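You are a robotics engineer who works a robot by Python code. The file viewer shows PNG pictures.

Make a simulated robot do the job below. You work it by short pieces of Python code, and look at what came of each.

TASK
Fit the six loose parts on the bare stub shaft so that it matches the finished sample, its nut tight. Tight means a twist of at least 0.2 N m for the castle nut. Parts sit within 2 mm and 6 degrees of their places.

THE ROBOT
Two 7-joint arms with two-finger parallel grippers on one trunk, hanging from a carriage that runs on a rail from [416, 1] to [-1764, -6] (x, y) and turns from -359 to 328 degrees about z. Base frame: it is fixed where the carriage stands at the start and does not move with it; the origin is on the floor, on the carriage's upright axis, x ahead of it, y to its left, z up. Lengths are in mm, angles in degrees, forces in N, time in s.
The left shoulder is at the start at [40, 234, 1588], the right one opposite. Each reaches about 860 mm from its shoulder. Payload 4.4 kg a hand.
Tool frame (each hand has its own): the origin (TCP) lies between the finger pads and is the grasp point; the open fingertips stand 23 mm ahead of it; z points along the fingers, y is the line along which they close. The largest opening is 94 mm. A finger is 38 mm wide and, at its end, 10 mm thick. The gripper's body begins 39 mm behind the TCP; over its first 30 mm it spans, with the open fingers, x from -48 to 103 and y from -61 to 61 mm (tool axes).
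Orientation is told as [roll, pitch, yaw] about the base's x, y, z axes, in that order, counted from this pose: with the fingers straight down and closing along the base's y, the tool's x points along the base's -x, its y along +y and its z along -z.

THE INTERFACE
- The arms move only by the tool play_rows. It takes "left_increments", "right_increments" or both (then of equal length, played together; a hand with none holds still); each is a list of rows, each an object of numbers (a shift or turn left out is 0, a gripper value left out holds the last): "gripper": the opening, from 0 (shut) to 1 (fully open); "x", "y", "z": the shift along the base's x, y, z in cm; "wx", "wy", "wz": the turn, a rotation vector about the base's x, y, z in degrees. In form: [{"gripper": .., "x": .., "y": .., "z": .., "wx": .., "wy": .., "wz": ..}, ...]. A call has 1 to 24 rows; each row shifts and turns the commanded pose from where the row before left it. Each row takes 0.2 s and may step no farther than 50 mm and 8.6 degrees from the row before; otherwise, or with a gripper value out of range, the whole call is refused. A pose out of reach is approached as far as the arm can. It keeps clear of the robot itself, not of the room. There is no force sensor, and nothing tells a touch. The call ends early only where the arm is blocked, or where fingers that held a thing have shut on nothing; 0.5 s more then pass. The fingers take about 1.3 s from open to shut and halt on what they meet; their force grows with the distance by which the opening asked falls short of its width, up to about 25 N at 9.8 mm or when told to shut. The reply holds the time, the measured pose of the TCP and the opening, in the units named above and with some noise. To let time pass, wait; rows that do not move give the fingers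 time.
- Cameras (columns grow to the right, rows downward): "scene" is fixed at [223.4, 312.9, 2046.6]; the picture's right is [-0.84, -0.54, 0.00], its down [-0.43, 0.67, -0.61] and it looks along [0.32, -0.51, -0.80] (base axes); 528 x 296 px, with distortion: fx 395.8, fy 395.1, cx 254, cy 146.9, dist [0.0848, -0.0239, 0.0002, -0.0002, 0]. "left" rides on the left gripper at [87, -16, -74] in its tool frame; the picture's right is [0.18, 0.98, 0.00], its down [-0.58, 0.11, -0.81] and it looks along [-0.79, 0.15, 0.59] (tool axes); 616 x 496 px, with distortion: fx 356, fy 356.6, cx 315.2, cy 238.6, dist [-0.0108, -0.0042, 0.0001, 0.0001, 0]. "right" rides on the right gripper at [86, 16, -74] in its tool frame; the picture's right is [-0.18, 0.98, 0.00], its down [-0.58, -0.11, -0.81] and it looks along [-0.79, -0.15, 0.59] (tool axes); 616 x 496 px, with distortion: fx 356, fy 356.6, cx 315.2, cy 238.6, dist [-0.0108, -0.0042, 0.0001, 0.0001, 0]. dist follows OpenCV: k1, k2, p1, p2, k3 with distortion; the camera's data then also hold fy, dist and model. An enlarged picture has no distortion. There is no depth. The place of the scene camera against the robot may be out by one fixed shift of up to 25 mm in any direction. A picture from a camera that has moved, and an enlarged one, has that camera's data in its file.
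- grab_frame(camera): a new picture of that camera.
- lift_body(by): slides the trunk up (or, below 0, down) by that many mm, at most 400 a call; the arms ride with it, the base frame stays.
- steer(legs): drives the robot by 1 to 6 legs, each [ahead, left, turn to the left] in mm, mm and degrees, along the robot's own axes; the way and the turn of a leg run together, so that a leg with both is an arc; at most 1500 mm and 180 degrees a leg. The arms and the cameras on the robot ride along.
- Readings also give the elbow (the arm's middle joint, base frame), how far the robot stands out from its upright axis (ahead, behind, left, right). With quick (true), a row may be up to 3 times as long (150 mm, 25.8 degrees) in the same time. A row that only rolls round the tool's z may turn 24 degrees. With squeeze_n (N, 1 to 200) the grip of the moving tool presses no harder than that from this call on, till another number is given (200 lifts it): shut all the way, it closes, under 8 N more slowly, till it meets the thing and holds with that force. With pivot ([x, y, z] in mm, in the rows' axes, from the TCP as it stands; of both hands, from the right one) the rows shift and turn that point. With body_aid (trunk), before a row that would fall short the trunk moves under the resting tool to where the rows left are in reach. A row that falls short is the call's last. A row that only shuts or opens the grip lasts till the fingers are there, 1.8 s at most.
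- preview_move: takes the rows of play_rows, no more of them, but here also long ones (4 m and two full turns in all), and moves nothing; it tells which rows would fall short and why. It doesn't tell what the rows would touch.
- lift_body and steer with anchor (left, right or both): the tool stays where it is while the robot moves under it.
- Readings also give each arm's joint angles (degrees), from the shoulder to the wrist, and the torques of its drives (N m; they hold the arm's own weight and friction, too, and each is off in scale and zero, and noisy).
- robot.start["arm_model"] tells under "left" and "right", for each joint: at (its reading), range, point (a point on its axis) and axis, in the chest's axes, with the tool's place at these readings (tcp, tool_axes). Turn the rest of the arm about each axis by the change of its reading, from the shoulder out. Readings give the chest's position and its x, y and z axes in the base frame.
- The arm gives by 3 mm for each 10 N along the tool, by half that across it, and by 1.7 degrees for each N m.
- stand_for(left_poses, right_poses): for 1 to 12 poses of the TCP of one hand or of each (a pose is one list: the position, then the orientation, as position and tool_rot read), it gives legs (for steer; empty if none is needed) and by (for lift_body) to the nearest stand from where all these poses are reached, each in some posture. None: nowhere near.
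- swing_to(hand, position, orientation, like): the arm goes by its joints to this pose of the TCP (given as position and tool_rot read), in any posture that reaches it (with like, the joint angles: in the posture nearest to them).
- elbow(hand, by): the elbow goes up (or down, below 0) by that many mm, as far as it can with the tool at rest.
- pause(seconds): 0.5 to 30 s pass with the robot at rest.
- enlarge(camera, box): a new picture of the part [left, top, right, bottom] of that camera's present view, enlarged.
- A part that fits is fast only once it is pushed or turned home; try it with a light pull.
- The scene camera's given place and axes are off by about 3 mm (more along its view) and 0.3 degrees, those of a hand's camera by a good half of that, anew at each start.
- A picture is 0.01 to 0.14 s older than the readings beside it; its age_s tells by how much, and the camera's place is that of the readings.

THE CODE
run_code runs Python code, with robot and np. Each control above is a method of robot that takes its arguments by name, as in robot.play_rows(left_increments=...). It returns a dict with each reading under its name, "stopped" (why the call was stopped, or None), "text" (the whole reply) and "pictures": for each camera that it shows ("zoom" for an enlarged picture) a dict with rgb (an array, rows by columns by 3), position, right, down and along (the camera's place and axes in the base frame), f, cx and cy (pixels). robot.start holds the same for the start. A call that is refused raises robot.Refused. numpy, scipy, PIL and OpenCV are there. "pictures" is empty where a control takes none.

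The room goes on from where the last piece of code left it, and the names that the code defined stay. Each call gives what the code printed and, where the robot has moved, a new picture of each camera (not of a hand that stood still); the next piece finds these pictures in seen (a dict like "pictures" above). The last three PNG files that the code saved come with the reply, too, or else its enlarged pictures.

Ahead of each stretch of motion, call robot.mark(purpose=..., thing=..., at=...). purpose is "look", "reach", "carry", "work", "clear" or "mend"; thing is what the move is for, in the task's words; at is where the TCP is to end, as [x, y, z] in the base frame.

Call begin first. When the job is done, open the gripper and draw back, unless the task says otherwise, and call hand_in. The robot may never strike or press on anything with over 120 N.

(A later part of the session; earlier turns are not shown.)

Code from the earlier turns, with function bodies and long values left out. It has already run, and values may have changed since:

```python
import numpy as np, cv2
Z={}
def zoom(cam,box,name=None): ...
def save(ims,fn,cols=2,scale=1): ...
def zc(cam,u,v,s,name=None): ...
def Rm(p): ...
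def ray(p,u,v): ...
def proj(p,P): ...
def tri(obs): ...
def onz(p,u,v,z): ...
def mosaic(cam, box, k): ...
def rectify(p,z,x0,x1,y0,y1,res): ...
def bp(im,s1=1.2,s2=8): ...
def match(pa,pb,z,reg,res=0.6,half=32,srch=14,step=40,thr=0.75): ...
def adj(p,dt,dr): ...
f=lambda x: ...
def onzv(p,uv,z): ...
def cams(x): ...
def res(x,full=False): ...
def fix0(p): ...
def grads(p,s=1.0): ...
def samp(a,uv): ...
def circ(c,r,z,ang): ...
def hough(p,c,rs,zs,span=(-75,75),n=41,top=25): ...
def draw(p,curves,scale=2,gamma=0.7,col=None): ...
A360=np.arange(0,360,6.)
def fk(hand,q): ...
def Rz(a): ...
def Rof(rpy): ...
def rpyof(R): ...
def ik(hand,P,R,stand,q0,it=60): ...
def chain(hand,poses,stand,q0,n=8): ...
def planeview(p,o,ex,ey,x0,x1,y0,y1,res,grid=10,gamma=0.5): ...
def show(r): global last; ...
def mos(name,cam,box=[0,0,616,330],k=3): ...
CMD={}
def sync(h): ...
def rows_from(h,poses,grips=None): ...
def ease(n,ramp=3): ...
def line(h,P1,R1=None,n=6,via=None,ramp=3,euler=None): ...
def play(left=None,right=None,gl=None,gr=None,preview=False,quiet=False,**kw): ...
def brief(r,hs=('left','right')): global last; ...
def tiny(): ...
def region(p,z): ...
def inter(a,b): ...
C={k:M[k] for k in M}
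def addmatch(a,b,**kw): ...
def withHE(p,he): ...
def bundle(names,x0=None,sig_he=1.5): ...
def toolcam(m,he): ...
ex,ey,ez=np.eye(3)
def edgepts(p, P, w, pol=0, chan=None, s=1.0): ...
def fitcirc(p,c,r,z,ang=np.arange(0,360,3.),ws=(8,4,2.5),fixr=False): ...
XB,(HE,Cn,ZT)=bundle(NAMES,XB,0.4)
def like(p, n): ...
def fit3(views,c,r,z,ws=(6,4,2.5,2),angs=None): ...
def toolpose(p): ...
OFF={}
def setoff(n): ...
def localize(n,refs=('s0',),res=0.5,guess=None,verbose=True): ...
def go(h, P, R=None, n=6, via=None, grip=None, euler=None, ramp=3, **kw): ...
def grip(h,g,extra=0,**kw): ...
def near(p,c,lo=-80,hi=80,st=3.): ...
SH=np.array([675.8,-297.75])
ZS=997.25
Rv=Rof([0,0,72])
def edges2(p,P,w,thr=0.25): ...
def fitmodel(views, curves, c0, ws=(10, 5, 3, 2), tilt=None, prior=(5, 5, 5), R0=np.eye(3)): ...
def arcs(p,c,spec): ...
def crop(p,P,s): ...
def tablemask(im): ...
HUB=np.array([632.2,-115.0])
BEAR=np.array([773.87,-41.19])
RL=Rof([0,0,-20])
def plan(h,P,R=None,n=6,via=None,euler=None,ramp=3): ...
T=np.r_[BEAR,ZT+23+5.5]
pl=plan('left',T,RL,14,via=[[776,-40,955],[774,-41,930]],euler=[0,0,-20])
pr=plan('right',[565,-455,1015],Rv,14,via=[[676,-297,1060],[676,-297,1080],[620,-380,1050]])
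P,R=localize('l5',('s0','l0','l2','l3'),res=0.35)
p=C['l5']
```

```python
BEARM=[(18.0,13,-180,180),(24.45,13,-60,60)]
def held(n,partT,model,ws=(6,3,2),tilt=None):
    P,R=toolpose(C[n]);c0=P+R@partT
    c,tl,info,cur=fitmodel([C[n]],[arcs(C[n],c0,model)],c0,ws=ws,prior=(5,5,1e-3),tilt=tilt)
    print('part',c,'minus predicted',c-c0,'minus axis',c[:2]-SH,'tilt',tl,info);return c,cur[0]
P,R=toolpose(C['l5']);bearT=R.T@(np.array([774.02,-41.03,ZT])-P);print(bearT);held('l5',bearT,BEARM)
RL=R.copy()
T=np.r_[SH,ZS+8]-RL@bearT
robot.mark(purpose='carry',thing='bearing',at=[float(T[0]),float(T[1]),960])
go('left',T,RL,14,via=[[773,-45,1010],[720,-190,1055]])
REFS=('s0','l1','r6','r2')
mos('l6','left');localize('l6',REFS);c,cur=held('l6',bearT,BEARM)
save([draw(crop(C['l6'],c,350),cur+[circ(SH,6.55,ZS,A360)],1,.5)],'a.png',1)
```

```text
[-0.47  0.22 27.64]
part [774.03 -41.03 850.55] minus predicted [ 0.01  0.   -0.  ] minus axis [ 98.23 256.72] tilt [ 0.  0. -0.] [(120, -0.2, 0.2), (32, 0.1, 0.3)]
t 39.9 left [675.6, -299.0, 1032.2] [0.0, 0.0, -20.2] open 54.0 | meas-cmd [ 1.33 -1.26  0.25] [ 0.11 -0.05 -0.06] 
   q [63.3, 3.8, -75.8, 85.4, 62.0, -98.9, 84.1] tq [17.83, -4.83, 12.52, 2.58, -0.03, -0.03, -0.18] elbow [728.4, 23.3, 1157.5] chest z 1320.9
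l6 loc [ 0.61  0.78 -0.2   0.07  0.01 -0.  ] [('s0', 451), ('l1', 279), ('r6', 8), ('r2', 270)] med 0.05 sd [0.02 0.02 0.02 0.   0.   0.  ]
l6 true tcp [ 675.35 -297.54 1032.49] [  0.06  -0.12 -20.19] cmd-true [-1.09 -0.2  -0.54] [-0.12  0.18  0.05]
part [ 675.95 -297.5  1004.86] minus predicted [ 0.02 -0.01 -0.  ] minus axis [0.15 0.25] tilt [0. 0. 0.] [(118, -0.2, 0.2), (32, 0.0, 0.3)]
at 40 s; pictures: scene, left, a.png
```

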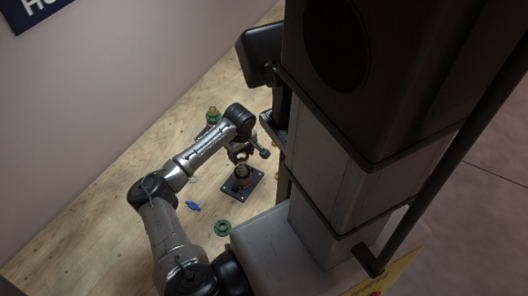

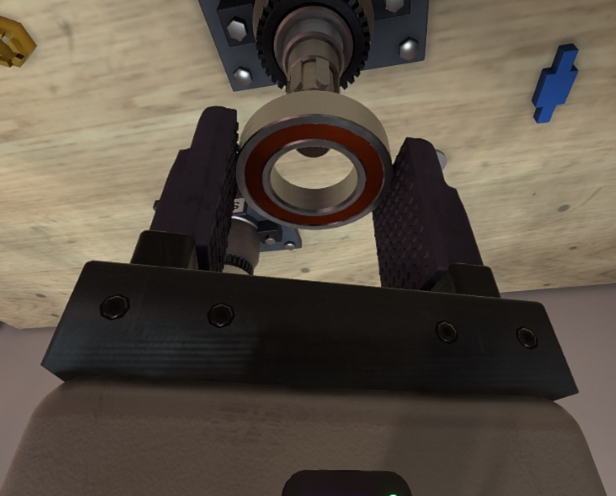

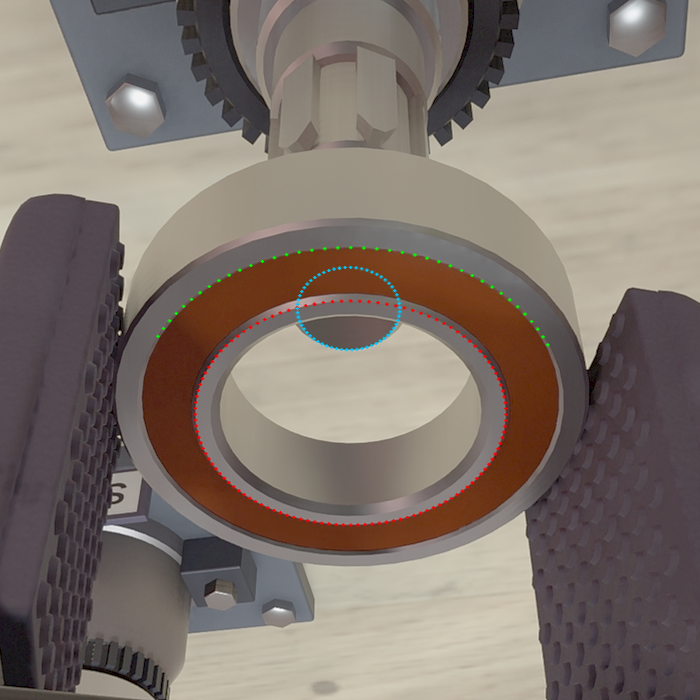

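```python
go('left',np.r_[SH,941]-RL@bearT,RL,7)
mos('l7','left');localize('l7',REFS);c,cur=held('l7',bearT,[(18.0,13,-130,130),(24.45,13,-60,60)])
save([draw(crop(C['l7'],c,350),cur+[circ(SH,12.5,951.7,A360),circ(SH,8,975,A360)],1,.5)],'a.png',1)
```

```text
t 41.6 left [674.5, -297.2, 968.3] [0.0, -0.1, -20.4] open 54.0 | meas-cmd [0.36 0.76 0.2 ] [ 0.15 -0.14 -0.23] 
   q [58.7, 3.2, -78.6, 80.4, 57.6, -92.9, 81.1] tq [17.3, -5.94, 11.53, 2.97, 0.06, -0.06, -0.09] elbow [713.2, 26.1, 1129.9] chest z 1320.9
l7 loc [-0.45 -0.69  1.71  0.04 -0.05  0.01] [('s0', 207), ('l1', 108), ('r6', 5), ('r2', 122)] med 0.05 sd [0.02 0.04 0.03 0.   0.01 0.  ]
l7 true tcp [ 675.47 -298.3   969.51] [ -0.03  -0.14 -20.23] cmd-true [-1.34  0.33 -1.41] [-0.11  0.16  0.06]
part [ 676.06 -298.28  941.87] minus predicted [ 0.02  0.01 -0.  ] minus axis [ 0.26 -0.53] tilt [-0.  0. -0.] [(86, -0.2, 0.2), (35, 0.3, 0.3)]
at 42 s; pictures: scene, left, a.png
```

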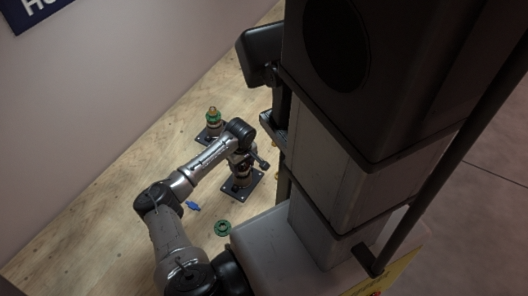

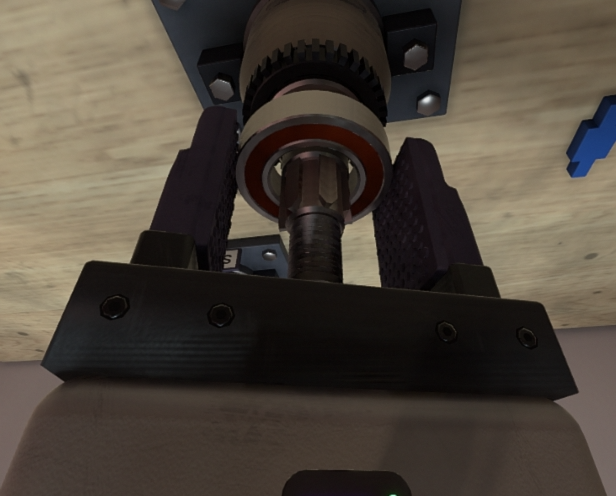

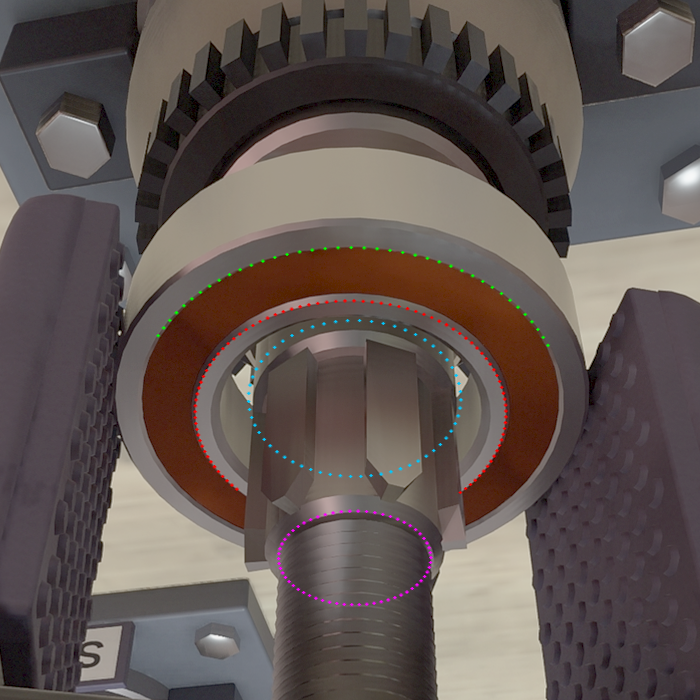

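```python
P0,Rc=CMD['left']
play(left=[(P0+[-0.26,0.53,dz],Rc) for dz in(-1,-3,-5,-7,-9)])
mos('l8','left');localize('l8',REFS);c,cur=held('l8',bearT,[(18.0,13,-130,130),(24.45,13,-60,60)])
save([draw(crop(C['l8'],c,350),cur,1,.5)],'a.png',1)
```

```text
t 42.9 left [675.2, -296.6, 958.5] [0.0, -0.1, -20.4] open 54.0 | meas-cmd [ 1.32  0.83 -0.6 ] [ 0.15 -0.14 -0.23] 
   q [58.0, 3.3, -79.0, 79.9, 56.9, -92.1, 80.8] tq [17.59, -5.2, 11.6, 3.0, 0.09, 0.03, -0.1] elbow [711.1, 29.7, 1124.5] chest z 1320.9
l8 loc [-0.12  0.16  0.81  0.03  0.01  0.1 ] [('s0', 184), ('l1', 99), ('r6', 6), ('r2', 110)] med 0.05 sd [0.03 0.04 0.04 0.   0.01 0.  ]
l8 true tcp [ 675.12 -297.45  960.11] [  0.02  -0.13 -20.21] cmd-true [-1.24  0.02 -1.02] [-0.16  0.18  0.04]
part [ 675.7  -297.43  932.48] minus predicted [ 0.01 -0.   -0.  ] minus axis [-0.1   0.32] tilt [ 0. -0. -0.] [(85, -0.2, 0.2), (37, 0.4, 0.4)]
at 43 s; pictures: scene, left, a.png
```

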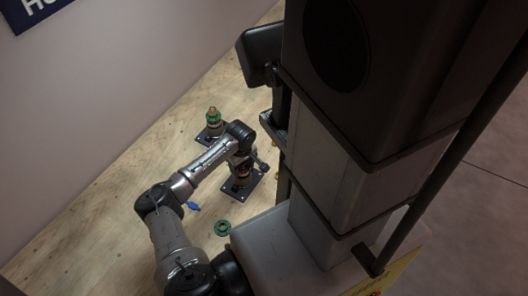

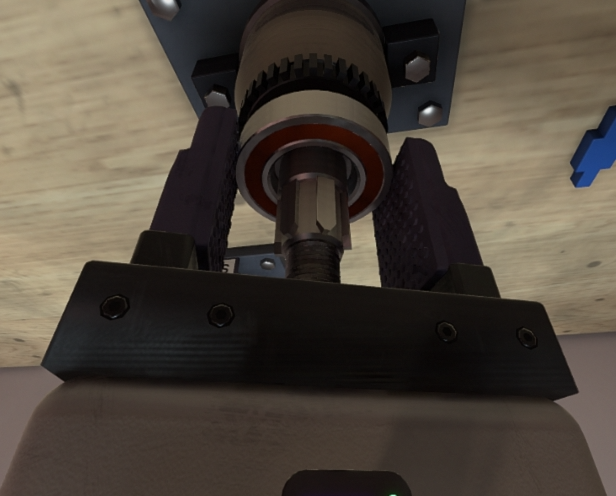

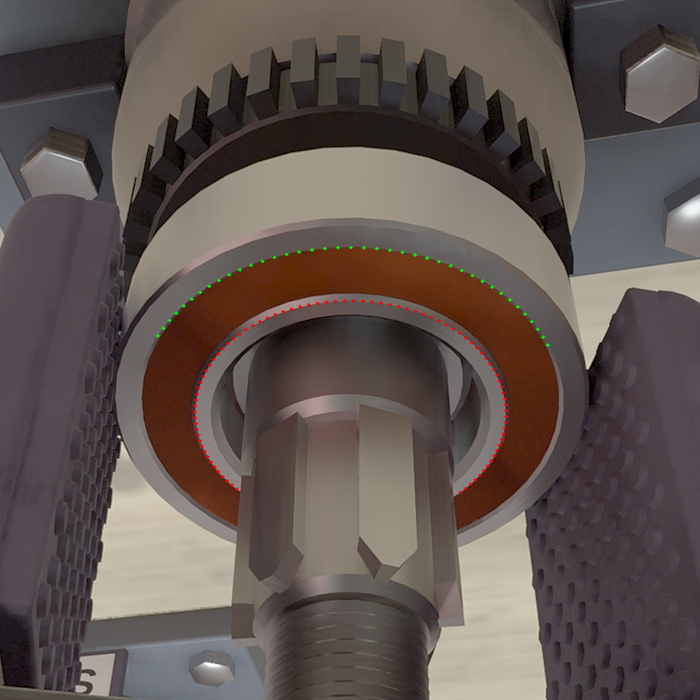

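```python
grip('left',0.7)
mos('l9','left');localize('l9',REFS)
p=C['l9'];c0=np.r_[SH,924.5]
c,tl,info,cur=fitmodel([p],[arcs(p,c0,[(18.0,13,-130,130),(24.45,13,-60,60),(27.5,.5,-60,60)])],c0,ws=(12,6,3,2),prior=(.05,.05,5));print(c,info)
save([draw(crop(p,c,350),cur[0],1,.5)],'a.png',1)
```

```text
t 43.7 left [675.2, -296.6, 958.3] [0.0, -0.1, -20.4] open 66.2 | meas-cmd [ 1.32  0.83 -0.8 ] [ 0.15 -0.14 -0.23] 
   q [58.0, 3.3, -79.0, 79.9, 56.9, -92.1, 80.8] tq [17.7, -5.78, 11.83, 3.18, 0.12, -0.12, -0.08] elbow [710.7, 27.9, 1124.5] chest z 1320.9
l9 loc [-0.09  0.25  0.61  0.01  0.01  0.09] [('s0', 140), ('l1', 72), ('r6', 7), ('r2', 84)] med 0.05 sd [0.03 0.04 0.04 0.   0.01 0.01]
l9 true tcp [ 675.05 -297.41  959.71] [ -0.01  -0.14 -20.21] cmd-true [-1.17 -0.03 -0.62] [-0.13  0.17  0.04]
[ 675.84 -297.96  924.63] [(87, -0.2, 0.2), (38, 0.4, 0.5), (40, -0.3, 0.3)]
at 44 s; pictures: scene, left, a.png
```

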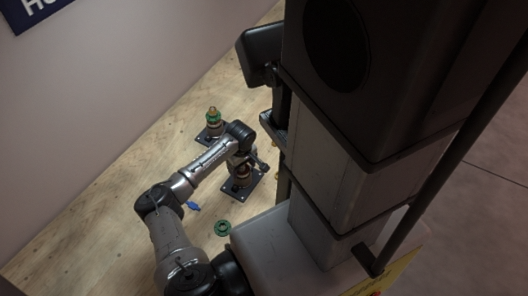

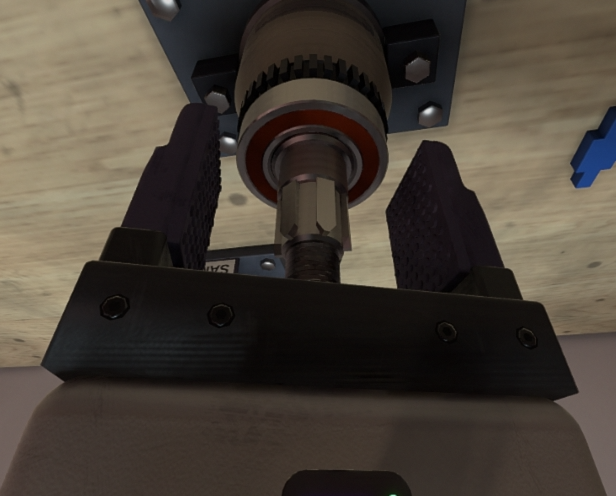

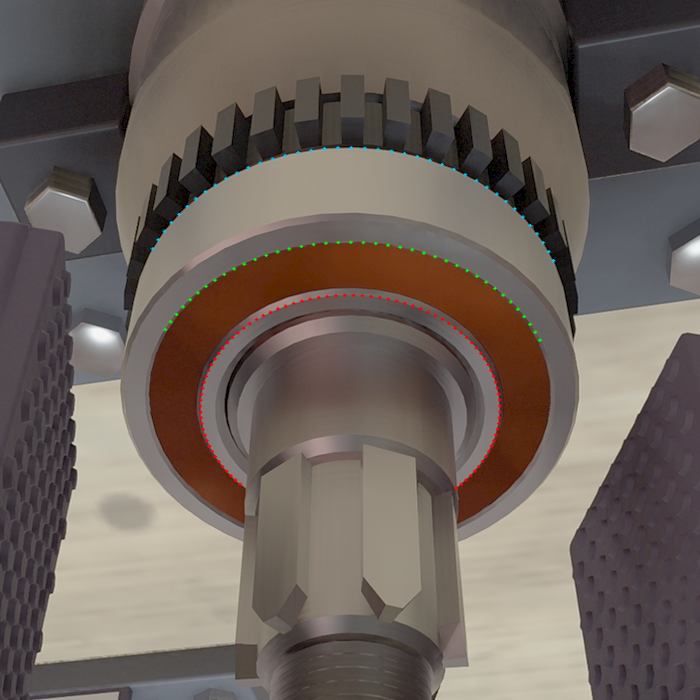

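```python
mos('r13','right');localize('r13',('s0','r0','r2','r6'))
SP=np.array([576.4,-387.2]);T=np.r_[SP,ZT+23+5]
robot.mark(purpose='reach',thing='spacer',at=T.tolist())
RH=Rof([0,0,-15])
pl=plan('left',[632,-108,955],RH,15,via=[[675,-297,1060],[675,-297,1090],[640,-130,1060]])
pr=plan('right',T,Rv,15,via=[[568,-440,1000],[576,-387,975],[576,-387,930]])
play(left=pl,right=pr,gl={9:0.53})
mos('r14','right');P,R=localize('r14',('s0','r0','r6','r7','r13'),res=0.35);print('tips over bench',P[2]-23-ZT,'spacer in tool',R.T@(np.r_[SP,ZT]-P))
tiny()
```

```text
r13 loc [-0.87 -1.74 -1.08  0.01  0.05  0.05] [('s0', 180), ('r0', 193), ('r2', 99), ('r6', 33)] med 0.05 sd [0.03 0.04 0.05 0.01 0.   0.  ]
r13 true tcp [ 564.39 -455.03 1015.05] [ 0.13 -0.17 71.85] cmd-true [-0.82 -0.65  0.16] [ 0.03  0.07 -0.02]
t 47.2 left [631.6, -108.6, 953.9] [-0.2, -0.1, -14.9] open 49.9 | meas-cmd [ 0.77 -0.57 -0.48] [-0.09 -0.22  0.06] 
   q [54.7, 29.7, -87.2, 119.0, 56.0, -91.4, 101.4] tq [13.29, 0.37, 11.24, 2.72, 0.18, -0.17, -0.04] elbow [752.7, 195.8, 1121.8] chest z 1321.2
t 47.2 right [577.6, -387.6, 877.6] [-0.2, 0.2, 71.8] open 49.8 | meas-cmd [ 2.02  0.25 -1.11] [-0.28 -0.2  -0.18] 
   q [58.4, 43.1, -95.0, 102.5, 60.0, -70.3, -34.3] tq [18.01, 3.59, 8.93, 3.48, 0.08, -0.08, -0.03] elbow [321.1, -549.0, 1165.3] chest z 1321.2
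r14 loc [-0.88 -0.91  0.45  0.01  0.    0.03] [('s0', 52), ('r0', 69), ('r6', 21), ('r7', 5), ('r13', 41)] med 0.07 sd [0.06 0.1  0.07 0.03 0.01 0.02]
r14 true tcp [ 576.22 -387.33  878.59] [-0.13  0.26 71.85] cmd-true [-0.64 -0.52  0.12] [0.32 0.12 0.13]
tips over bench 5.039003570763157 spacer in tool [-0.31 -0.07 28.04]
at 47 s; pictures: scene, right, left, t.png
```

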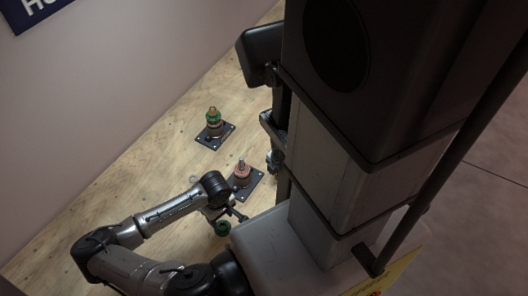

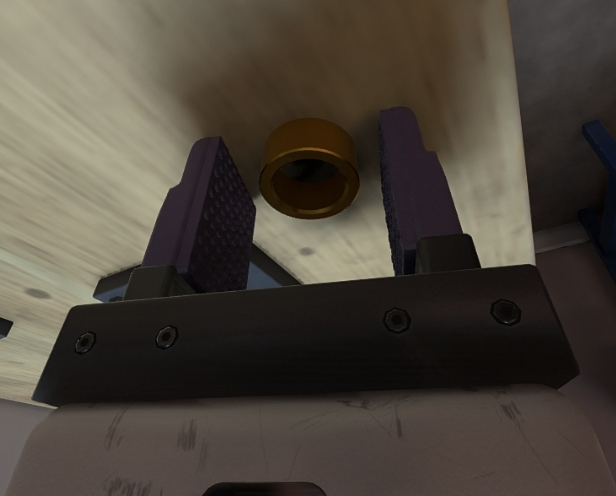

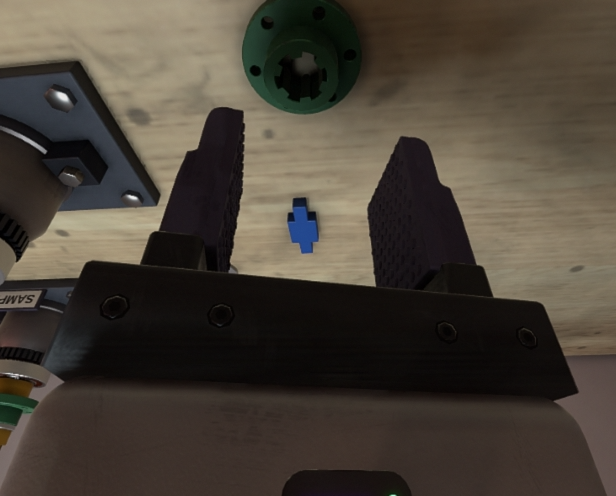

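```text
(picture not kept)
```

```python
grip('right',0)
mos('r15','right');P,R=localize('r15',('s0','r0','r6','r7','r13'),res=0.35)
p=C['r15']
for r_,z_,lo,hi in[(13.25,16,-180,180),(16.45,16,-180,180),(13.25,16,-70,70),(16.45,16,110,250)]:
    print(fitcirc(p,SP,r_,ZT+z_,ang=near(p,SP,lo,hi),ws=(5,3,2)))
SPM=[(13.25,16,-180,180),(16.45,16,110,250)]
c,cur=held('r15',R.T@(np.r_[SP,ZT]-P),SPM);spT=R.T@(c-P);RS=R.copy();print(spT)
im1=draw(crop(p,c,300),cur,1.2,.5)
assert 31<last['right_opening']<35 and abs(spT[1])<1 and abs(spT[0])<2
T=np.r_[SH,ZS+8]-RS@spT
robot.mark(purpose='carry',thing='spacer',at=(np.r_[SH,938.5]-RS@spT).tolist())
go('right',T,RS,13,via=[[576,-387,1020],[600,-365,1045]])
RREFS=('s0','l1','r6','l2')
mos('r16','right');localize('r16',RREFS);c,cur=held('r16',spT,SPM)
save([im1,draw(crop(C['r16'],c,300),cur+[circ(SH,6.55,ZS,A360)],1.2,.5)],'a.png')
```

```text
t 48.3 right [577.5, -387.5, 877.5] [-0.2, 0.2, 71.8] open 32.8 | meas-cmd [ 1.92  0.35 -1.21] [-0.28 -0.2  -0.18] 
   q [58.4, 43.1, -95.0, 102.5, 60.0, -70.3, -34.3] tq [18.19, 3.6, 8.34, 4.09, 0.06, -0.11, -0.05] elbow [321.1, -549.0, 1165.3] chest z 1321.2
r15 loc [-0.57 -0.98  0.49  0.04 -0.03  0.  ] [('s0', 60), ('r0', 89), ('r6', 29), ('r7', 3), ('r13', 44)] med 0.08 sd [0.06 0.1  0.07 0.03 0.01 0.02]
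r15 true tcp [ 576.51 -387.3   878.49] [-0.17  0.23 71.83] cmd-true [-0.93 -0.55  0.22] [0.3  0.16 0.15]
(array([ 576.76, -387.25,   13.24]), np.float64(0.032307885952416626), 89)
(array([ 576.73, -387.3 ,   16.46]), np.float64(0.02041876749588134), 84)
(array([ 576.86, -387.05,   13.41]), np.float64(0.029758214402702876), 41)
(array([ 576.73, -387.38,   16.51]), np.float64(0.03251580247718877), 45)
part [ 576.75 -387.27  850.55] minus predicted [ 0.35 -0.07 -0.  ] minus axis [-99.05 -89.52] tilt [-0.  0. -0.] [(113, 0.0, 0.1), (46, -0.2, 0.2)]
[-0.22 -0.14 27.94]
t 51.4 right [675.2, -296.1, 1031.6] [-0.2, 0.2, 71.8] open 32.8 | meas-cmd [ 0.57  2.23 -1.81] [-0.28 -0.2  -0.18] 
   q [73.1, 28.0, -88.7, 102.8, 73.8, -86.9, -25.0] tq [21.71, -0.18, 10.25, 2.36, 0.07, -0.1, -0.11] elbow [429.8, -513.3, 1222.2] chest z 1321.3
r16 loc [-1.53 -1.62 -0.67 -0.06  0.02 -0.03] [('s0', 295), ('l1', 264), ('r6', 135), ('l2', 313)] med 0.04 sd [0.03 0.03 0.03 0.   0.   0.  ]
r16 true tcp [ 675.75 -296.95 1033.21] [-0.13  0.17 71.82] cmd-true [-1.12 -1.39  0.19] [0.23 0.15 0.16]
part [ 675.99 -296.88 1005.27] minus predicted [ 0.01 -0.    0.  ] minus axis [0.19 0.87] tilt [-0.  0.  0.] [(105, 0.1, 0.2), (47, -0.1, 0.2)]
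at 51 s; pictures: scene, right, a.png
```

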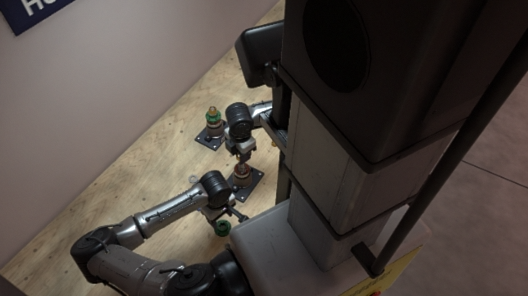

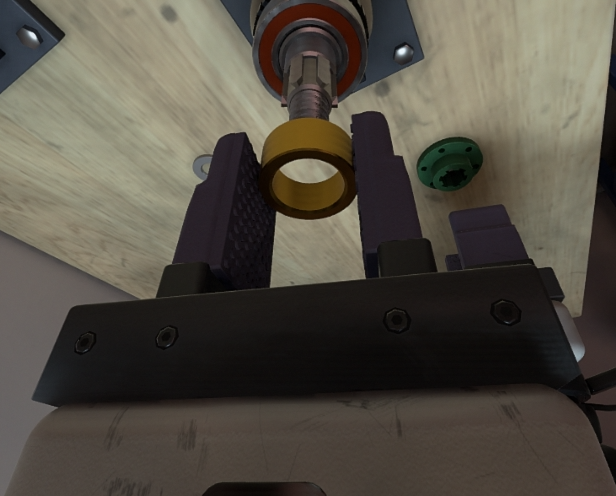

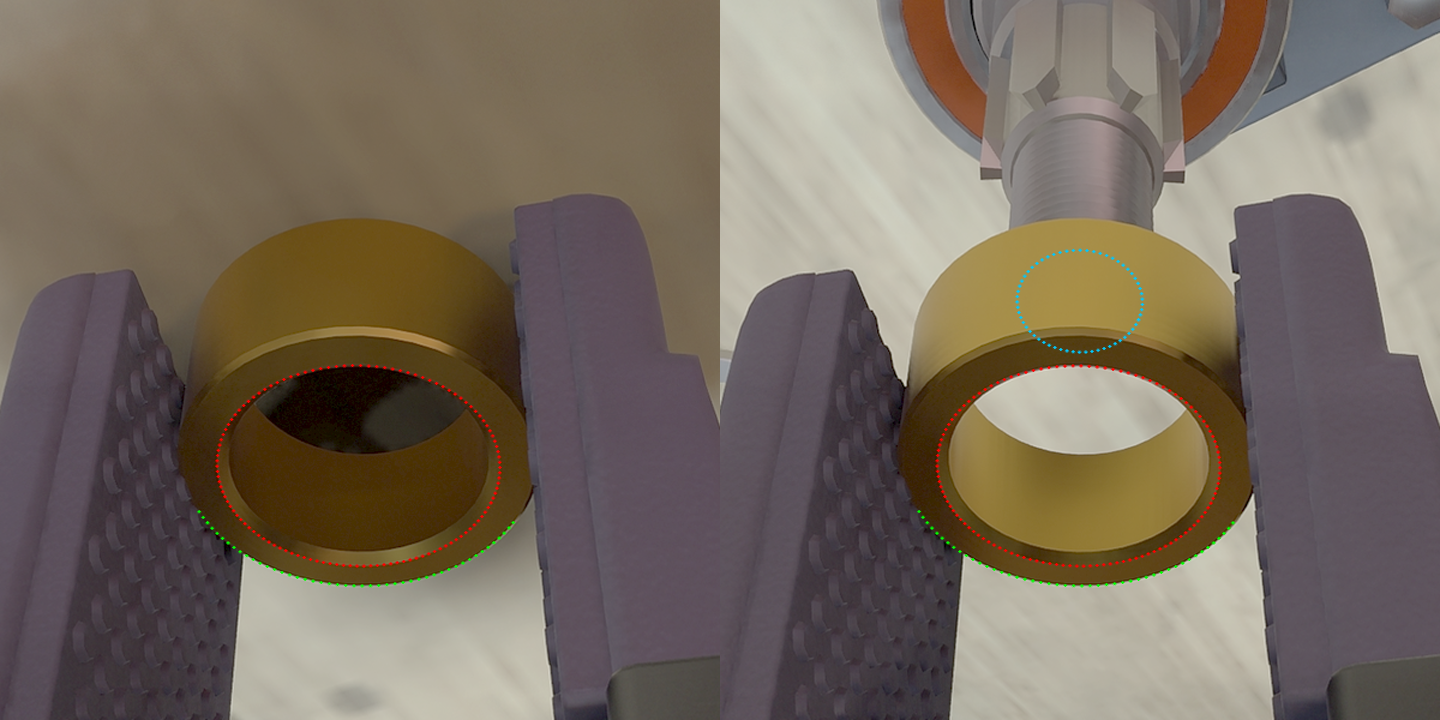

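```python
go('right',np.r_[SH+[0.1,0.4],977]-RS@spT,RS,4,ramp=2)
mos('r17','right');localize('r17',RREFS);c,cur=held('r17',spT,[(13.25,16,-120,120),(16.45,16,-180,180)])
save([draw(crop(C['r17'],c,300),cur+[circ(SH,6.55,ZS,A360)],1.2,.5)],'a.png',1)
```

```text
t 52.5 right [675.8, -297.7, 1004.5] [-0.2, 0.2, 71.8] open 32.8 | meas-cmd [ 1.26  1.07 -0.64] [-0.21 -0.19 -0.19] 
   q [70.7, 27.7, -89.9, 101.0, 71.3, -84.7, -26.0] tq [22.03, 0.14, 9.42, 2.59, 0.01, -0.09, -0.02] elbow [428.0, -508.0, 1206.6] chest z 1321.3
r17 loc [ 0.6  -1.4   0.86 -0.02  0.07  0.06] [('s0', 252), ('l1', 227), ('r6', 119), ('l2', 282)] med 0.04 sd [0.03 0.03 0.03 0.01 0.   0.  ]
r17 true tcp [ 675.95 -298.08 1004.98] [-0.13  0.14 71.84] cmd-true [-1.41 -0.69  0.16] [0.13 0.14 0.14]
part [ 676.17 -298.04  977.04] minus predicted [-0.02 -0.05  0.  ] minus axis [ 0.37 -0.29] tilt [ 0. -0. -0.] [(60, 0.2, 0.2), (88, 0.2, 0.2)]
at 53 s; pictures: scene, right, a.png
```

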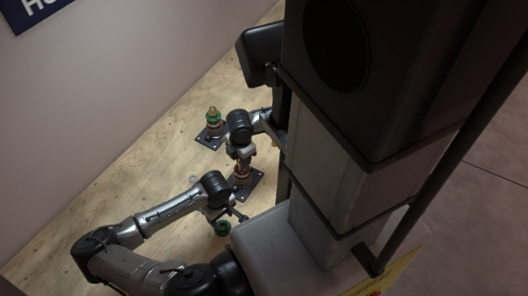

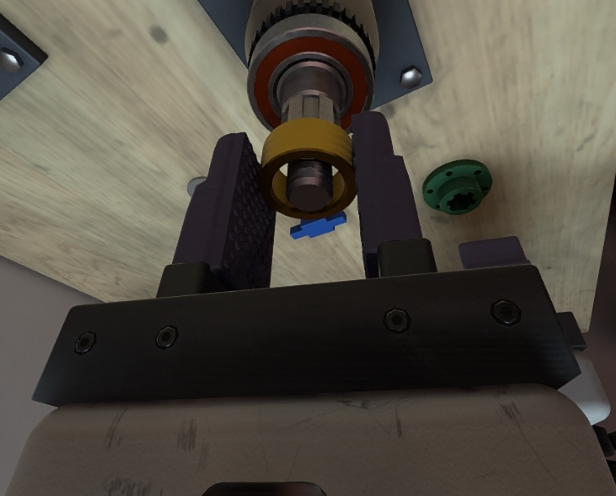

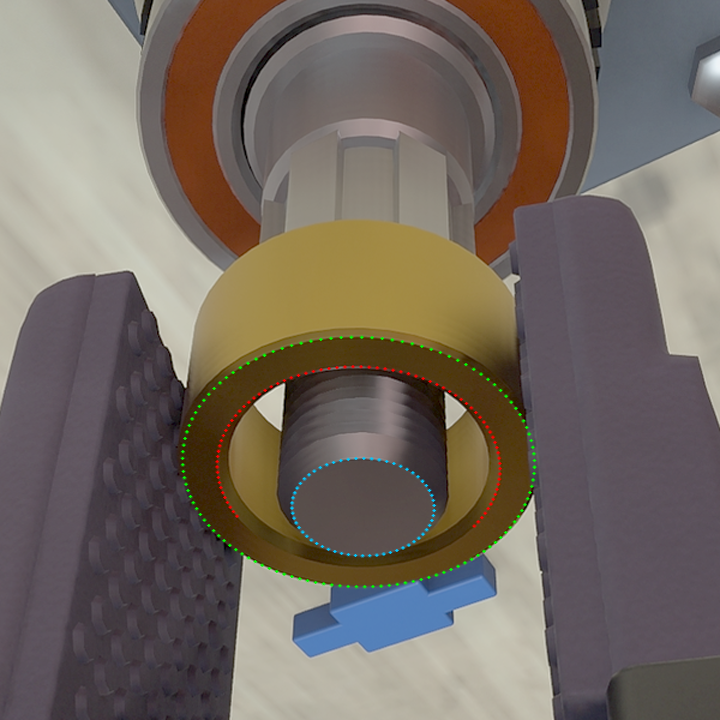

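```python
P0,Rc=CMD['right']
play(right=[(P0+[-0.37,0.29,dz],Rc) for dz in(-1,-2.5,-4.5,-7,-11,-15,-19,-22,-25,-28,-32,-35,-37,-38)])
mos('r18','right');localize('r18',RREFS);c,cur=held('r18',spT,[(13.25,16,-120,120),(16.45,16,-130,130)])
save([draw(crop(C['r18'],c,300),cur+[circ(SH,6.55,ZS,A360)],1.2,.5)],'a.png',1)
```

```text
t 55.7 right [675.3, -297.3, 966.6] [-0.2, 0.2, 71.8] open 32.8 | meas-cmd [ 1.13  1.18 -0.54] [-0.21 -0.19 -0.19] 
   q [67.6, 26.9, -91.4, 98.1, 68.2, -81.7, -27.1] tq [21.18, 0.08, 9.42, 2.63, -0.02, -0.14, -0.11] elbow [424.3, -501.9, 1185.8] chest z 1321.3
r18 loc [ 0.08 -0.93 -0.94 -0.01  0.03  0.02] [('s0', 201), ('l1', 186), ('r6', 102), ('l2', 226)] med 0.04 sd [0.03 0.04 0.03 0.01 0.   0.  ]
r18 true tcp [ 675.34 -297.81  967.18] [-0.15  0.14 71.86] cmd-true [-1.17 -0.67 -0.05] [0.13 0.16 0.13]
part [ 675.56 -297.8   939.24] minus predicted [-0.02 -0.07  0.  ] minus axis [-0.24 -0.05] tilt [ 0. -0.  0.] [(62, 0.0, 0.1), (67, 0.2, 0.2)]
at 56 s; pictures: scene, right, a.png
```

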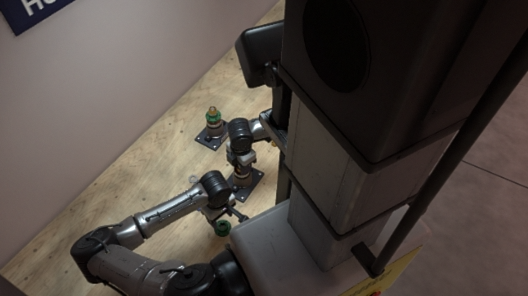

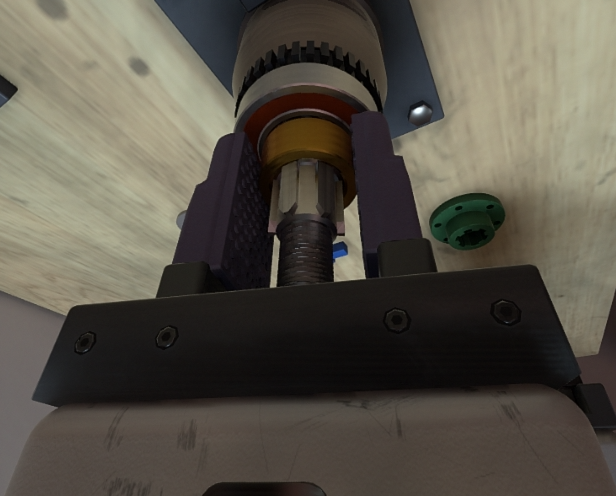

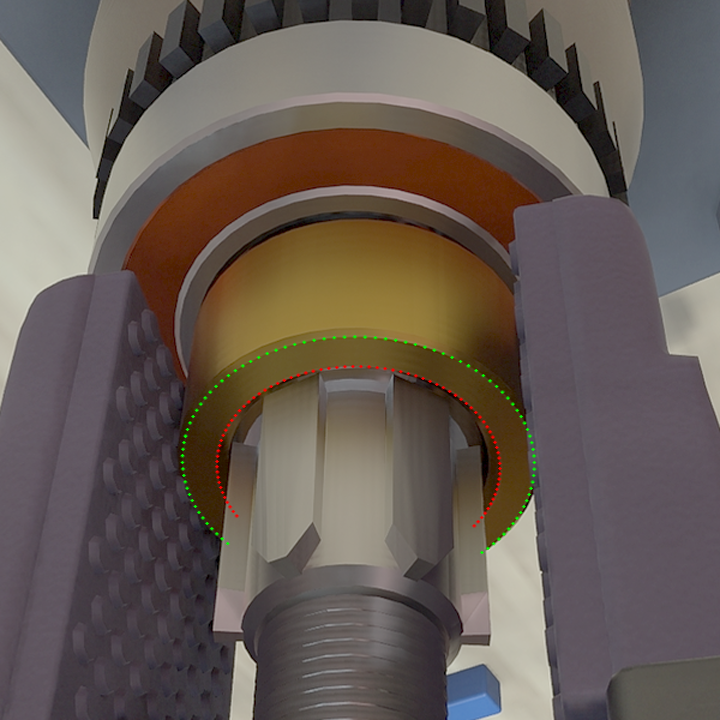

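```python
robot.mark(purpose='clear',thing='spacer',at=[675,-298,967])
grip('right',0.47)
mos('r19','right');localize('r19',RREFS)
p=C['r19'];c0=np.r_[SH,938.5]
c,tl,info,cur=fitmodel([p],[arcs(p,c0,[(13.25,16,-120,120),(16.45,16,-130,130)])],c0,ws=(8,4,3,2),prior=(.02,.02,5));print('spacer',c,info)
mos('l10','left');localize('l10',('s0','l0','l2','r6'),res=0.4)
vs=[C['l10'],like(Z['l_hub'],'l0'),C['l2'],C['r19'],C['s0']]
for z in(20,21,22): print(fit3(vs,HUB,17,ZT+z,ws=(4,3,2,2)))
print('flange',fit3(vs,HUB,29,ZT+8,angs=lambda p,x:near(p,x,100,260),ws=(5,3,2)))
NUT=np.array([666,-510.3])
save([planeview(C['l10'],np.r_[HUB,ZT+21],ex,ey,-32,32,-32,32,.09,5,.5),planeview(C['r4'],np.r_[NUT,ZT+20],ex,ey,-25,25,-25,25,.07,5,.7),planeview(C['r13'],np.r_[NUT,ZT+20],ex,ey,-25,25,-25,25,.07,5,.7),planeview(like(Z['l1_nut'],'l1'),np.r_[NUT,ZT+20],ex,ey,-25,25,-25,25,.07,5,.7)],'a.png')
```

```text
t 56.5 right [675.2, -297.2, 966.3] [-0.2, 0.2, 71.8] open 43.8 | meas-cmd [ 1.03  1.28 -0.84] [-0.21 -0.19 -0.19] 
   q [67.6, 26.9, -91.4, 98.0, 68.1, -81.7, -27.1] tq [21.52, 0.55, 8.97, 3.4, 0.1, -0.22, -0.01] elbow [427.2, -502.4, 1188.6] chest z 1321.3
r19 loc [ 0.04 -0.94 -0.95 -0.02  0.03  0.01] [('s0', 175), ('l1', 162), ('r6', 98), ('l2', 211)] med 0.04 sd [0.03 0.04 0.03 0.01 0.   0.  ]
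r19 true tcp [ 675.31 -297.73  966.87] [-0.15  0.14 71.85] cmd-true [-1.13 -0.75  0.26] [0.14 0.16 0.14]
spacer [ 675.76 -297.73  938.19] [(57, -0.1, 1.0), (53, 0.3, 0.6)]
l10 loc [-1.1  -0.44  0.22  0.09 -0.08  0.02] [('s0', 218), ('l0', 270), ('l2', 195), ('r6', 47)] med 0.06 sd [0.02 0.03 0.04 0.   0.01 0.  ]
l10 true tcp [ 632.09 -109.14  955.16] [ -0.24  -0.01 -14.9 ] cmd-true [-1.26  1.11 -0.78] [ 0.11  0.12 -0.06]
(array([ 632.22, -115.07,   17.23,  871.83]), np.float64(21.28), np.float64(0.12803259007232626))
(array([ 632.38, -114.81,   17.07,  872.34]), np.float64(21.79), np.float64(0.10755035149580294))
(array([ 632.38, -114.81,   17.07,  872.34]), np.float64(21.79), np.float64(0.11204200758476013))
flange (array([ 632.26, -114.97,   28.97,  857.92]), np.float64(7.37), np.float64(0.0036130150113820036))
at 57 s; pictures: scene, right, a.png
```

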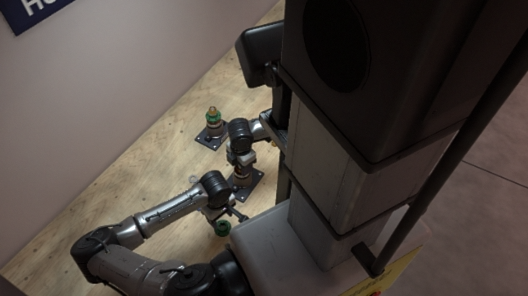

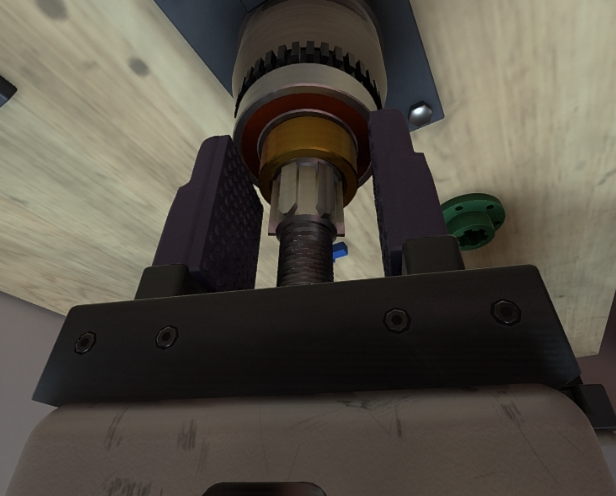

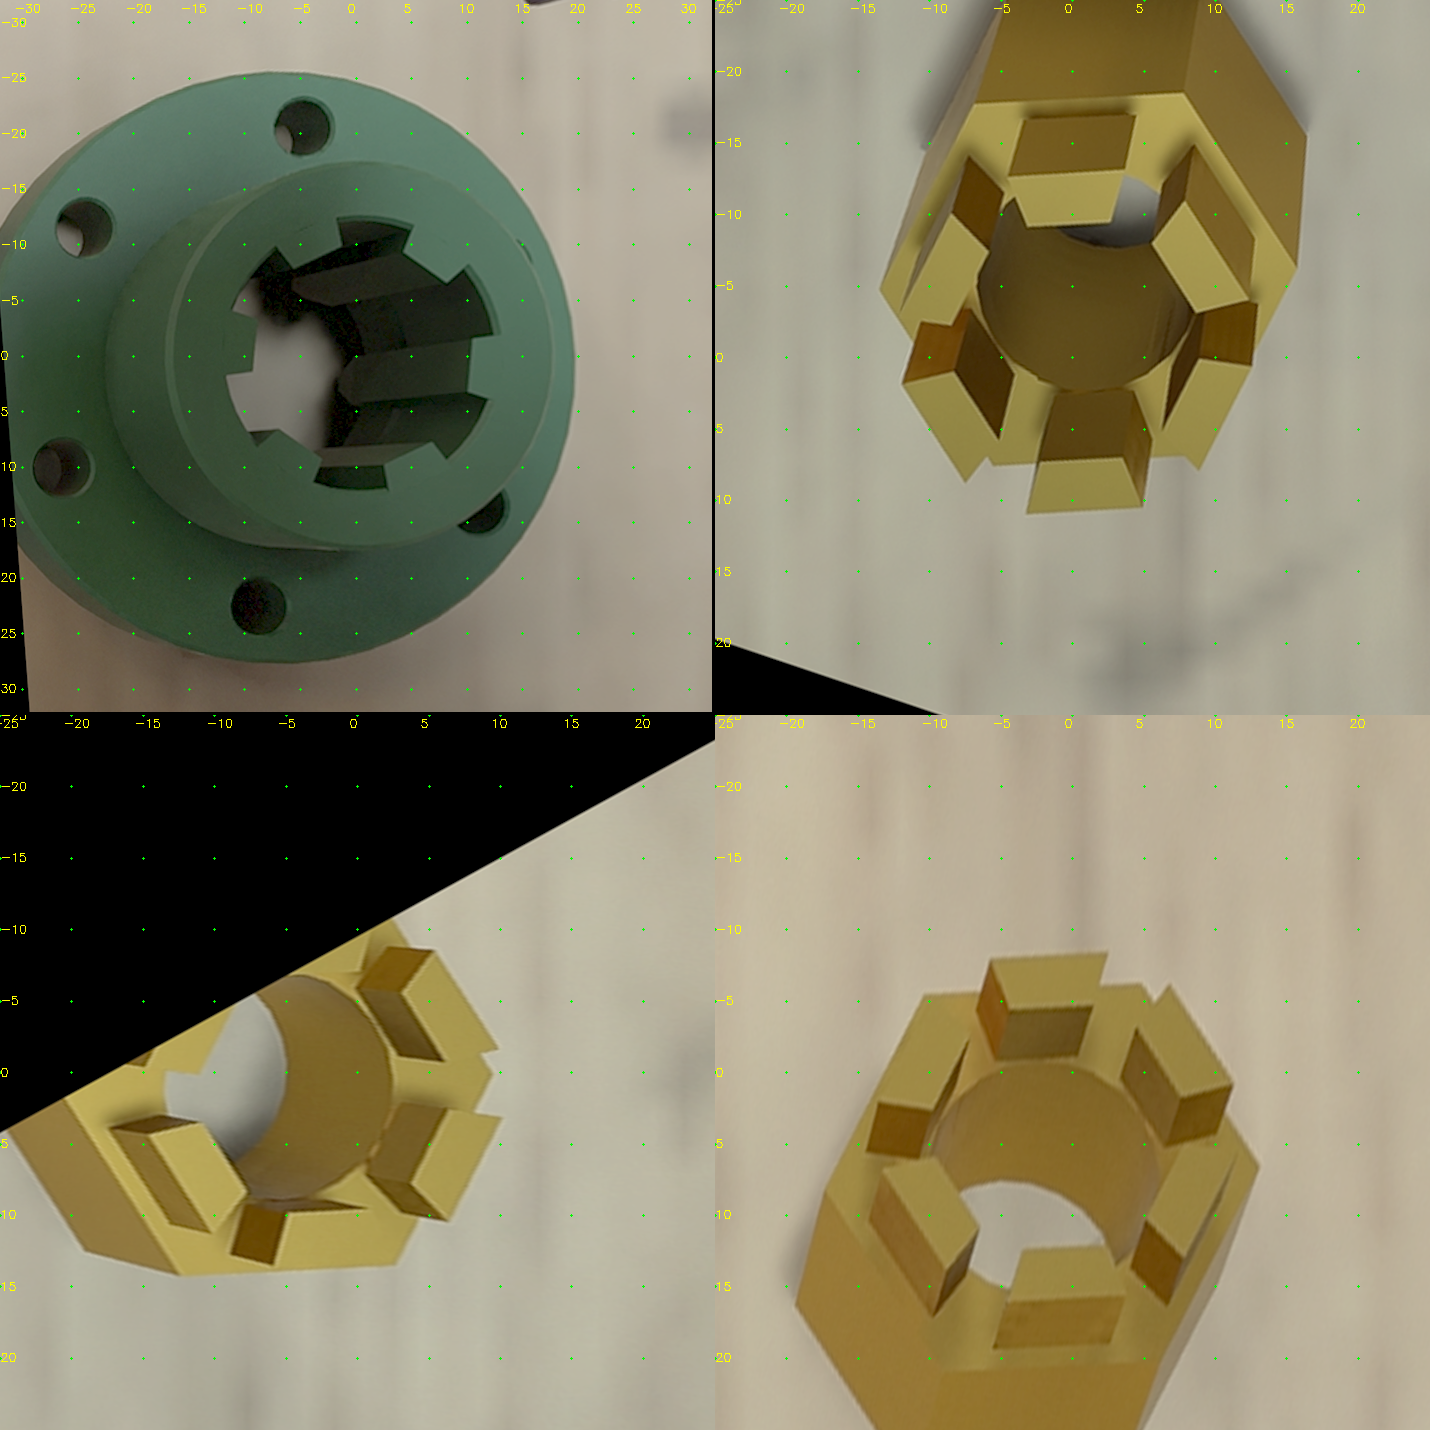

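```python
HUB=np.array([632.35,-114.9]);NUT=np.array([665.4,-508.8]);RN=Rof([0,0,117.3])
T=np.r_[HUB,ZT+23+10.5]
robot.mark(purpose='reach',thing='splined hub',at=T.tolist())
pl=plan('left',T,RH,15,via=[[632.3,-115,930]])
pr=plan('right',np.r_[NUT,935],RN,15,via=[[675.5,-297.7,1070],[675.5,-297.7,1090],[666,-500,1050]])
play(left=pl,right=pr)
mos('l11','left');P,R=localize('l11',('s0','l0','l2','l10'),res=0.35);t=R.T@(np.r_[HUB,ZT]-P);print('hub in tool',t)
assert abs(t[1])<1.5 and abs(t[0])<2 and 31.7<t[2]<36
grip('left',0)
mos('l12','left');P,R=localize('l12',('s0','l0','l2','l10'),res=0.35)
HUBM=[(17,22,110,250),(29,7.4,-180,180),(29,.6,-60,60)]
c,cur=held('l12',t,HUBM);hubT=R.T@(c-P);RHg=R.copy()
save([draw(crop(C['l12'],c+[0,0,10],330),cur,1.1,.5),planeview(C['l12'],c+[0,0,22],ex,ey,-32,32,-32,32,.09,5,.5)],'a.png')
```

```text
t 60.0 left [632.5, -111.9, 884.2] [-0.2, 0.0, -14.9] open 49.9 | meas-cmd [1.41 1.89 0.93] [-0.3  -0.07  0.16] 
   q [50.2, 27.9, -91.1, 110.1, 50.0, -84.0, 98.0] tq [13.42, 0.79, 10.47, 4.19, 0.11, -0.17, -0.09] elbow [736.4, 193.0, 1100.4] chest z 1321.0
t 60.0 right [663.5, -509.4, 934.2] [-0.3, -0.5, 117.5] open 43.8 | meas-cmd [-0.77  0.15 -1.06] [ 0.44 -0.2   0.06] 
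   q [68.4, 40.0, -91.9, 79.0, 76.7, -71.5, -104.6] tq [22.31, 2.32, 9.22, 1.13, -0.1, -0.07, -0.01] elbow [358.1, -549.7, 1204.2] chest z 1321.0
l11 loc [ 0.68 -0.91  0.03 -0.07 -0.01 -0.05] [('s0', 50), ('l0', 73), ('l2', 76), ('l10', 56)] med 0.06 sd [0.05 0.09 0.07 0.02 0.02 0.02]
l11 true tcp [ 632.17 -113.66  884.06] [ -0.26   0.06 -14.94] cmd-true [-1.08 -0.12 -0.79] [ 0.34 -0.01 -0.12]
hub in tool [-0.53 -1.   33.52]
t 60.9 left [632.8, -112.1, 884.4] [0.1, -0.1, -14.9] open 34.4 | meas-cmd [1.71 1.69 1.13] [-0.04 -0.24  0.16] 
   q [50.2, 27.8, -91.2, 110.1, 49.8, -84.3, 98.2] tq [13.2, 0.81, 10.91, 4.12, 0.2, 0.01, -0.17] elbow [734.7, 190.9, 1098.0] chest z 1321.0
l12 loc [-0.16 -1.21  0.58 -0.1  -0.01  0.05] [('s0', 69), ('l0', 78), ('l2', 97), ('l10', 60)] med 0.06 sd [0.04 0.09 0.06 0.01 0.02 0.02]
l12 true tcp [ 632.66 -113.97  884.39] [ -0.02  -0.21 -14.89] cmd-true [-1.57  0.18 -1.12] [ 0.18  0.32 -0.18]
part [ 632.82 -114.47  850.88] minus predicted [-0.2   0.64 -0.  ] minus axis [-42.98 183.28] tilt [-0.  0.  0.] [(9, -0.4, 0.8), (21, -0.3, 0.7), (7, 0.0, 1.2)]
at 61 s; pictures: scene, right, left, a.png
```

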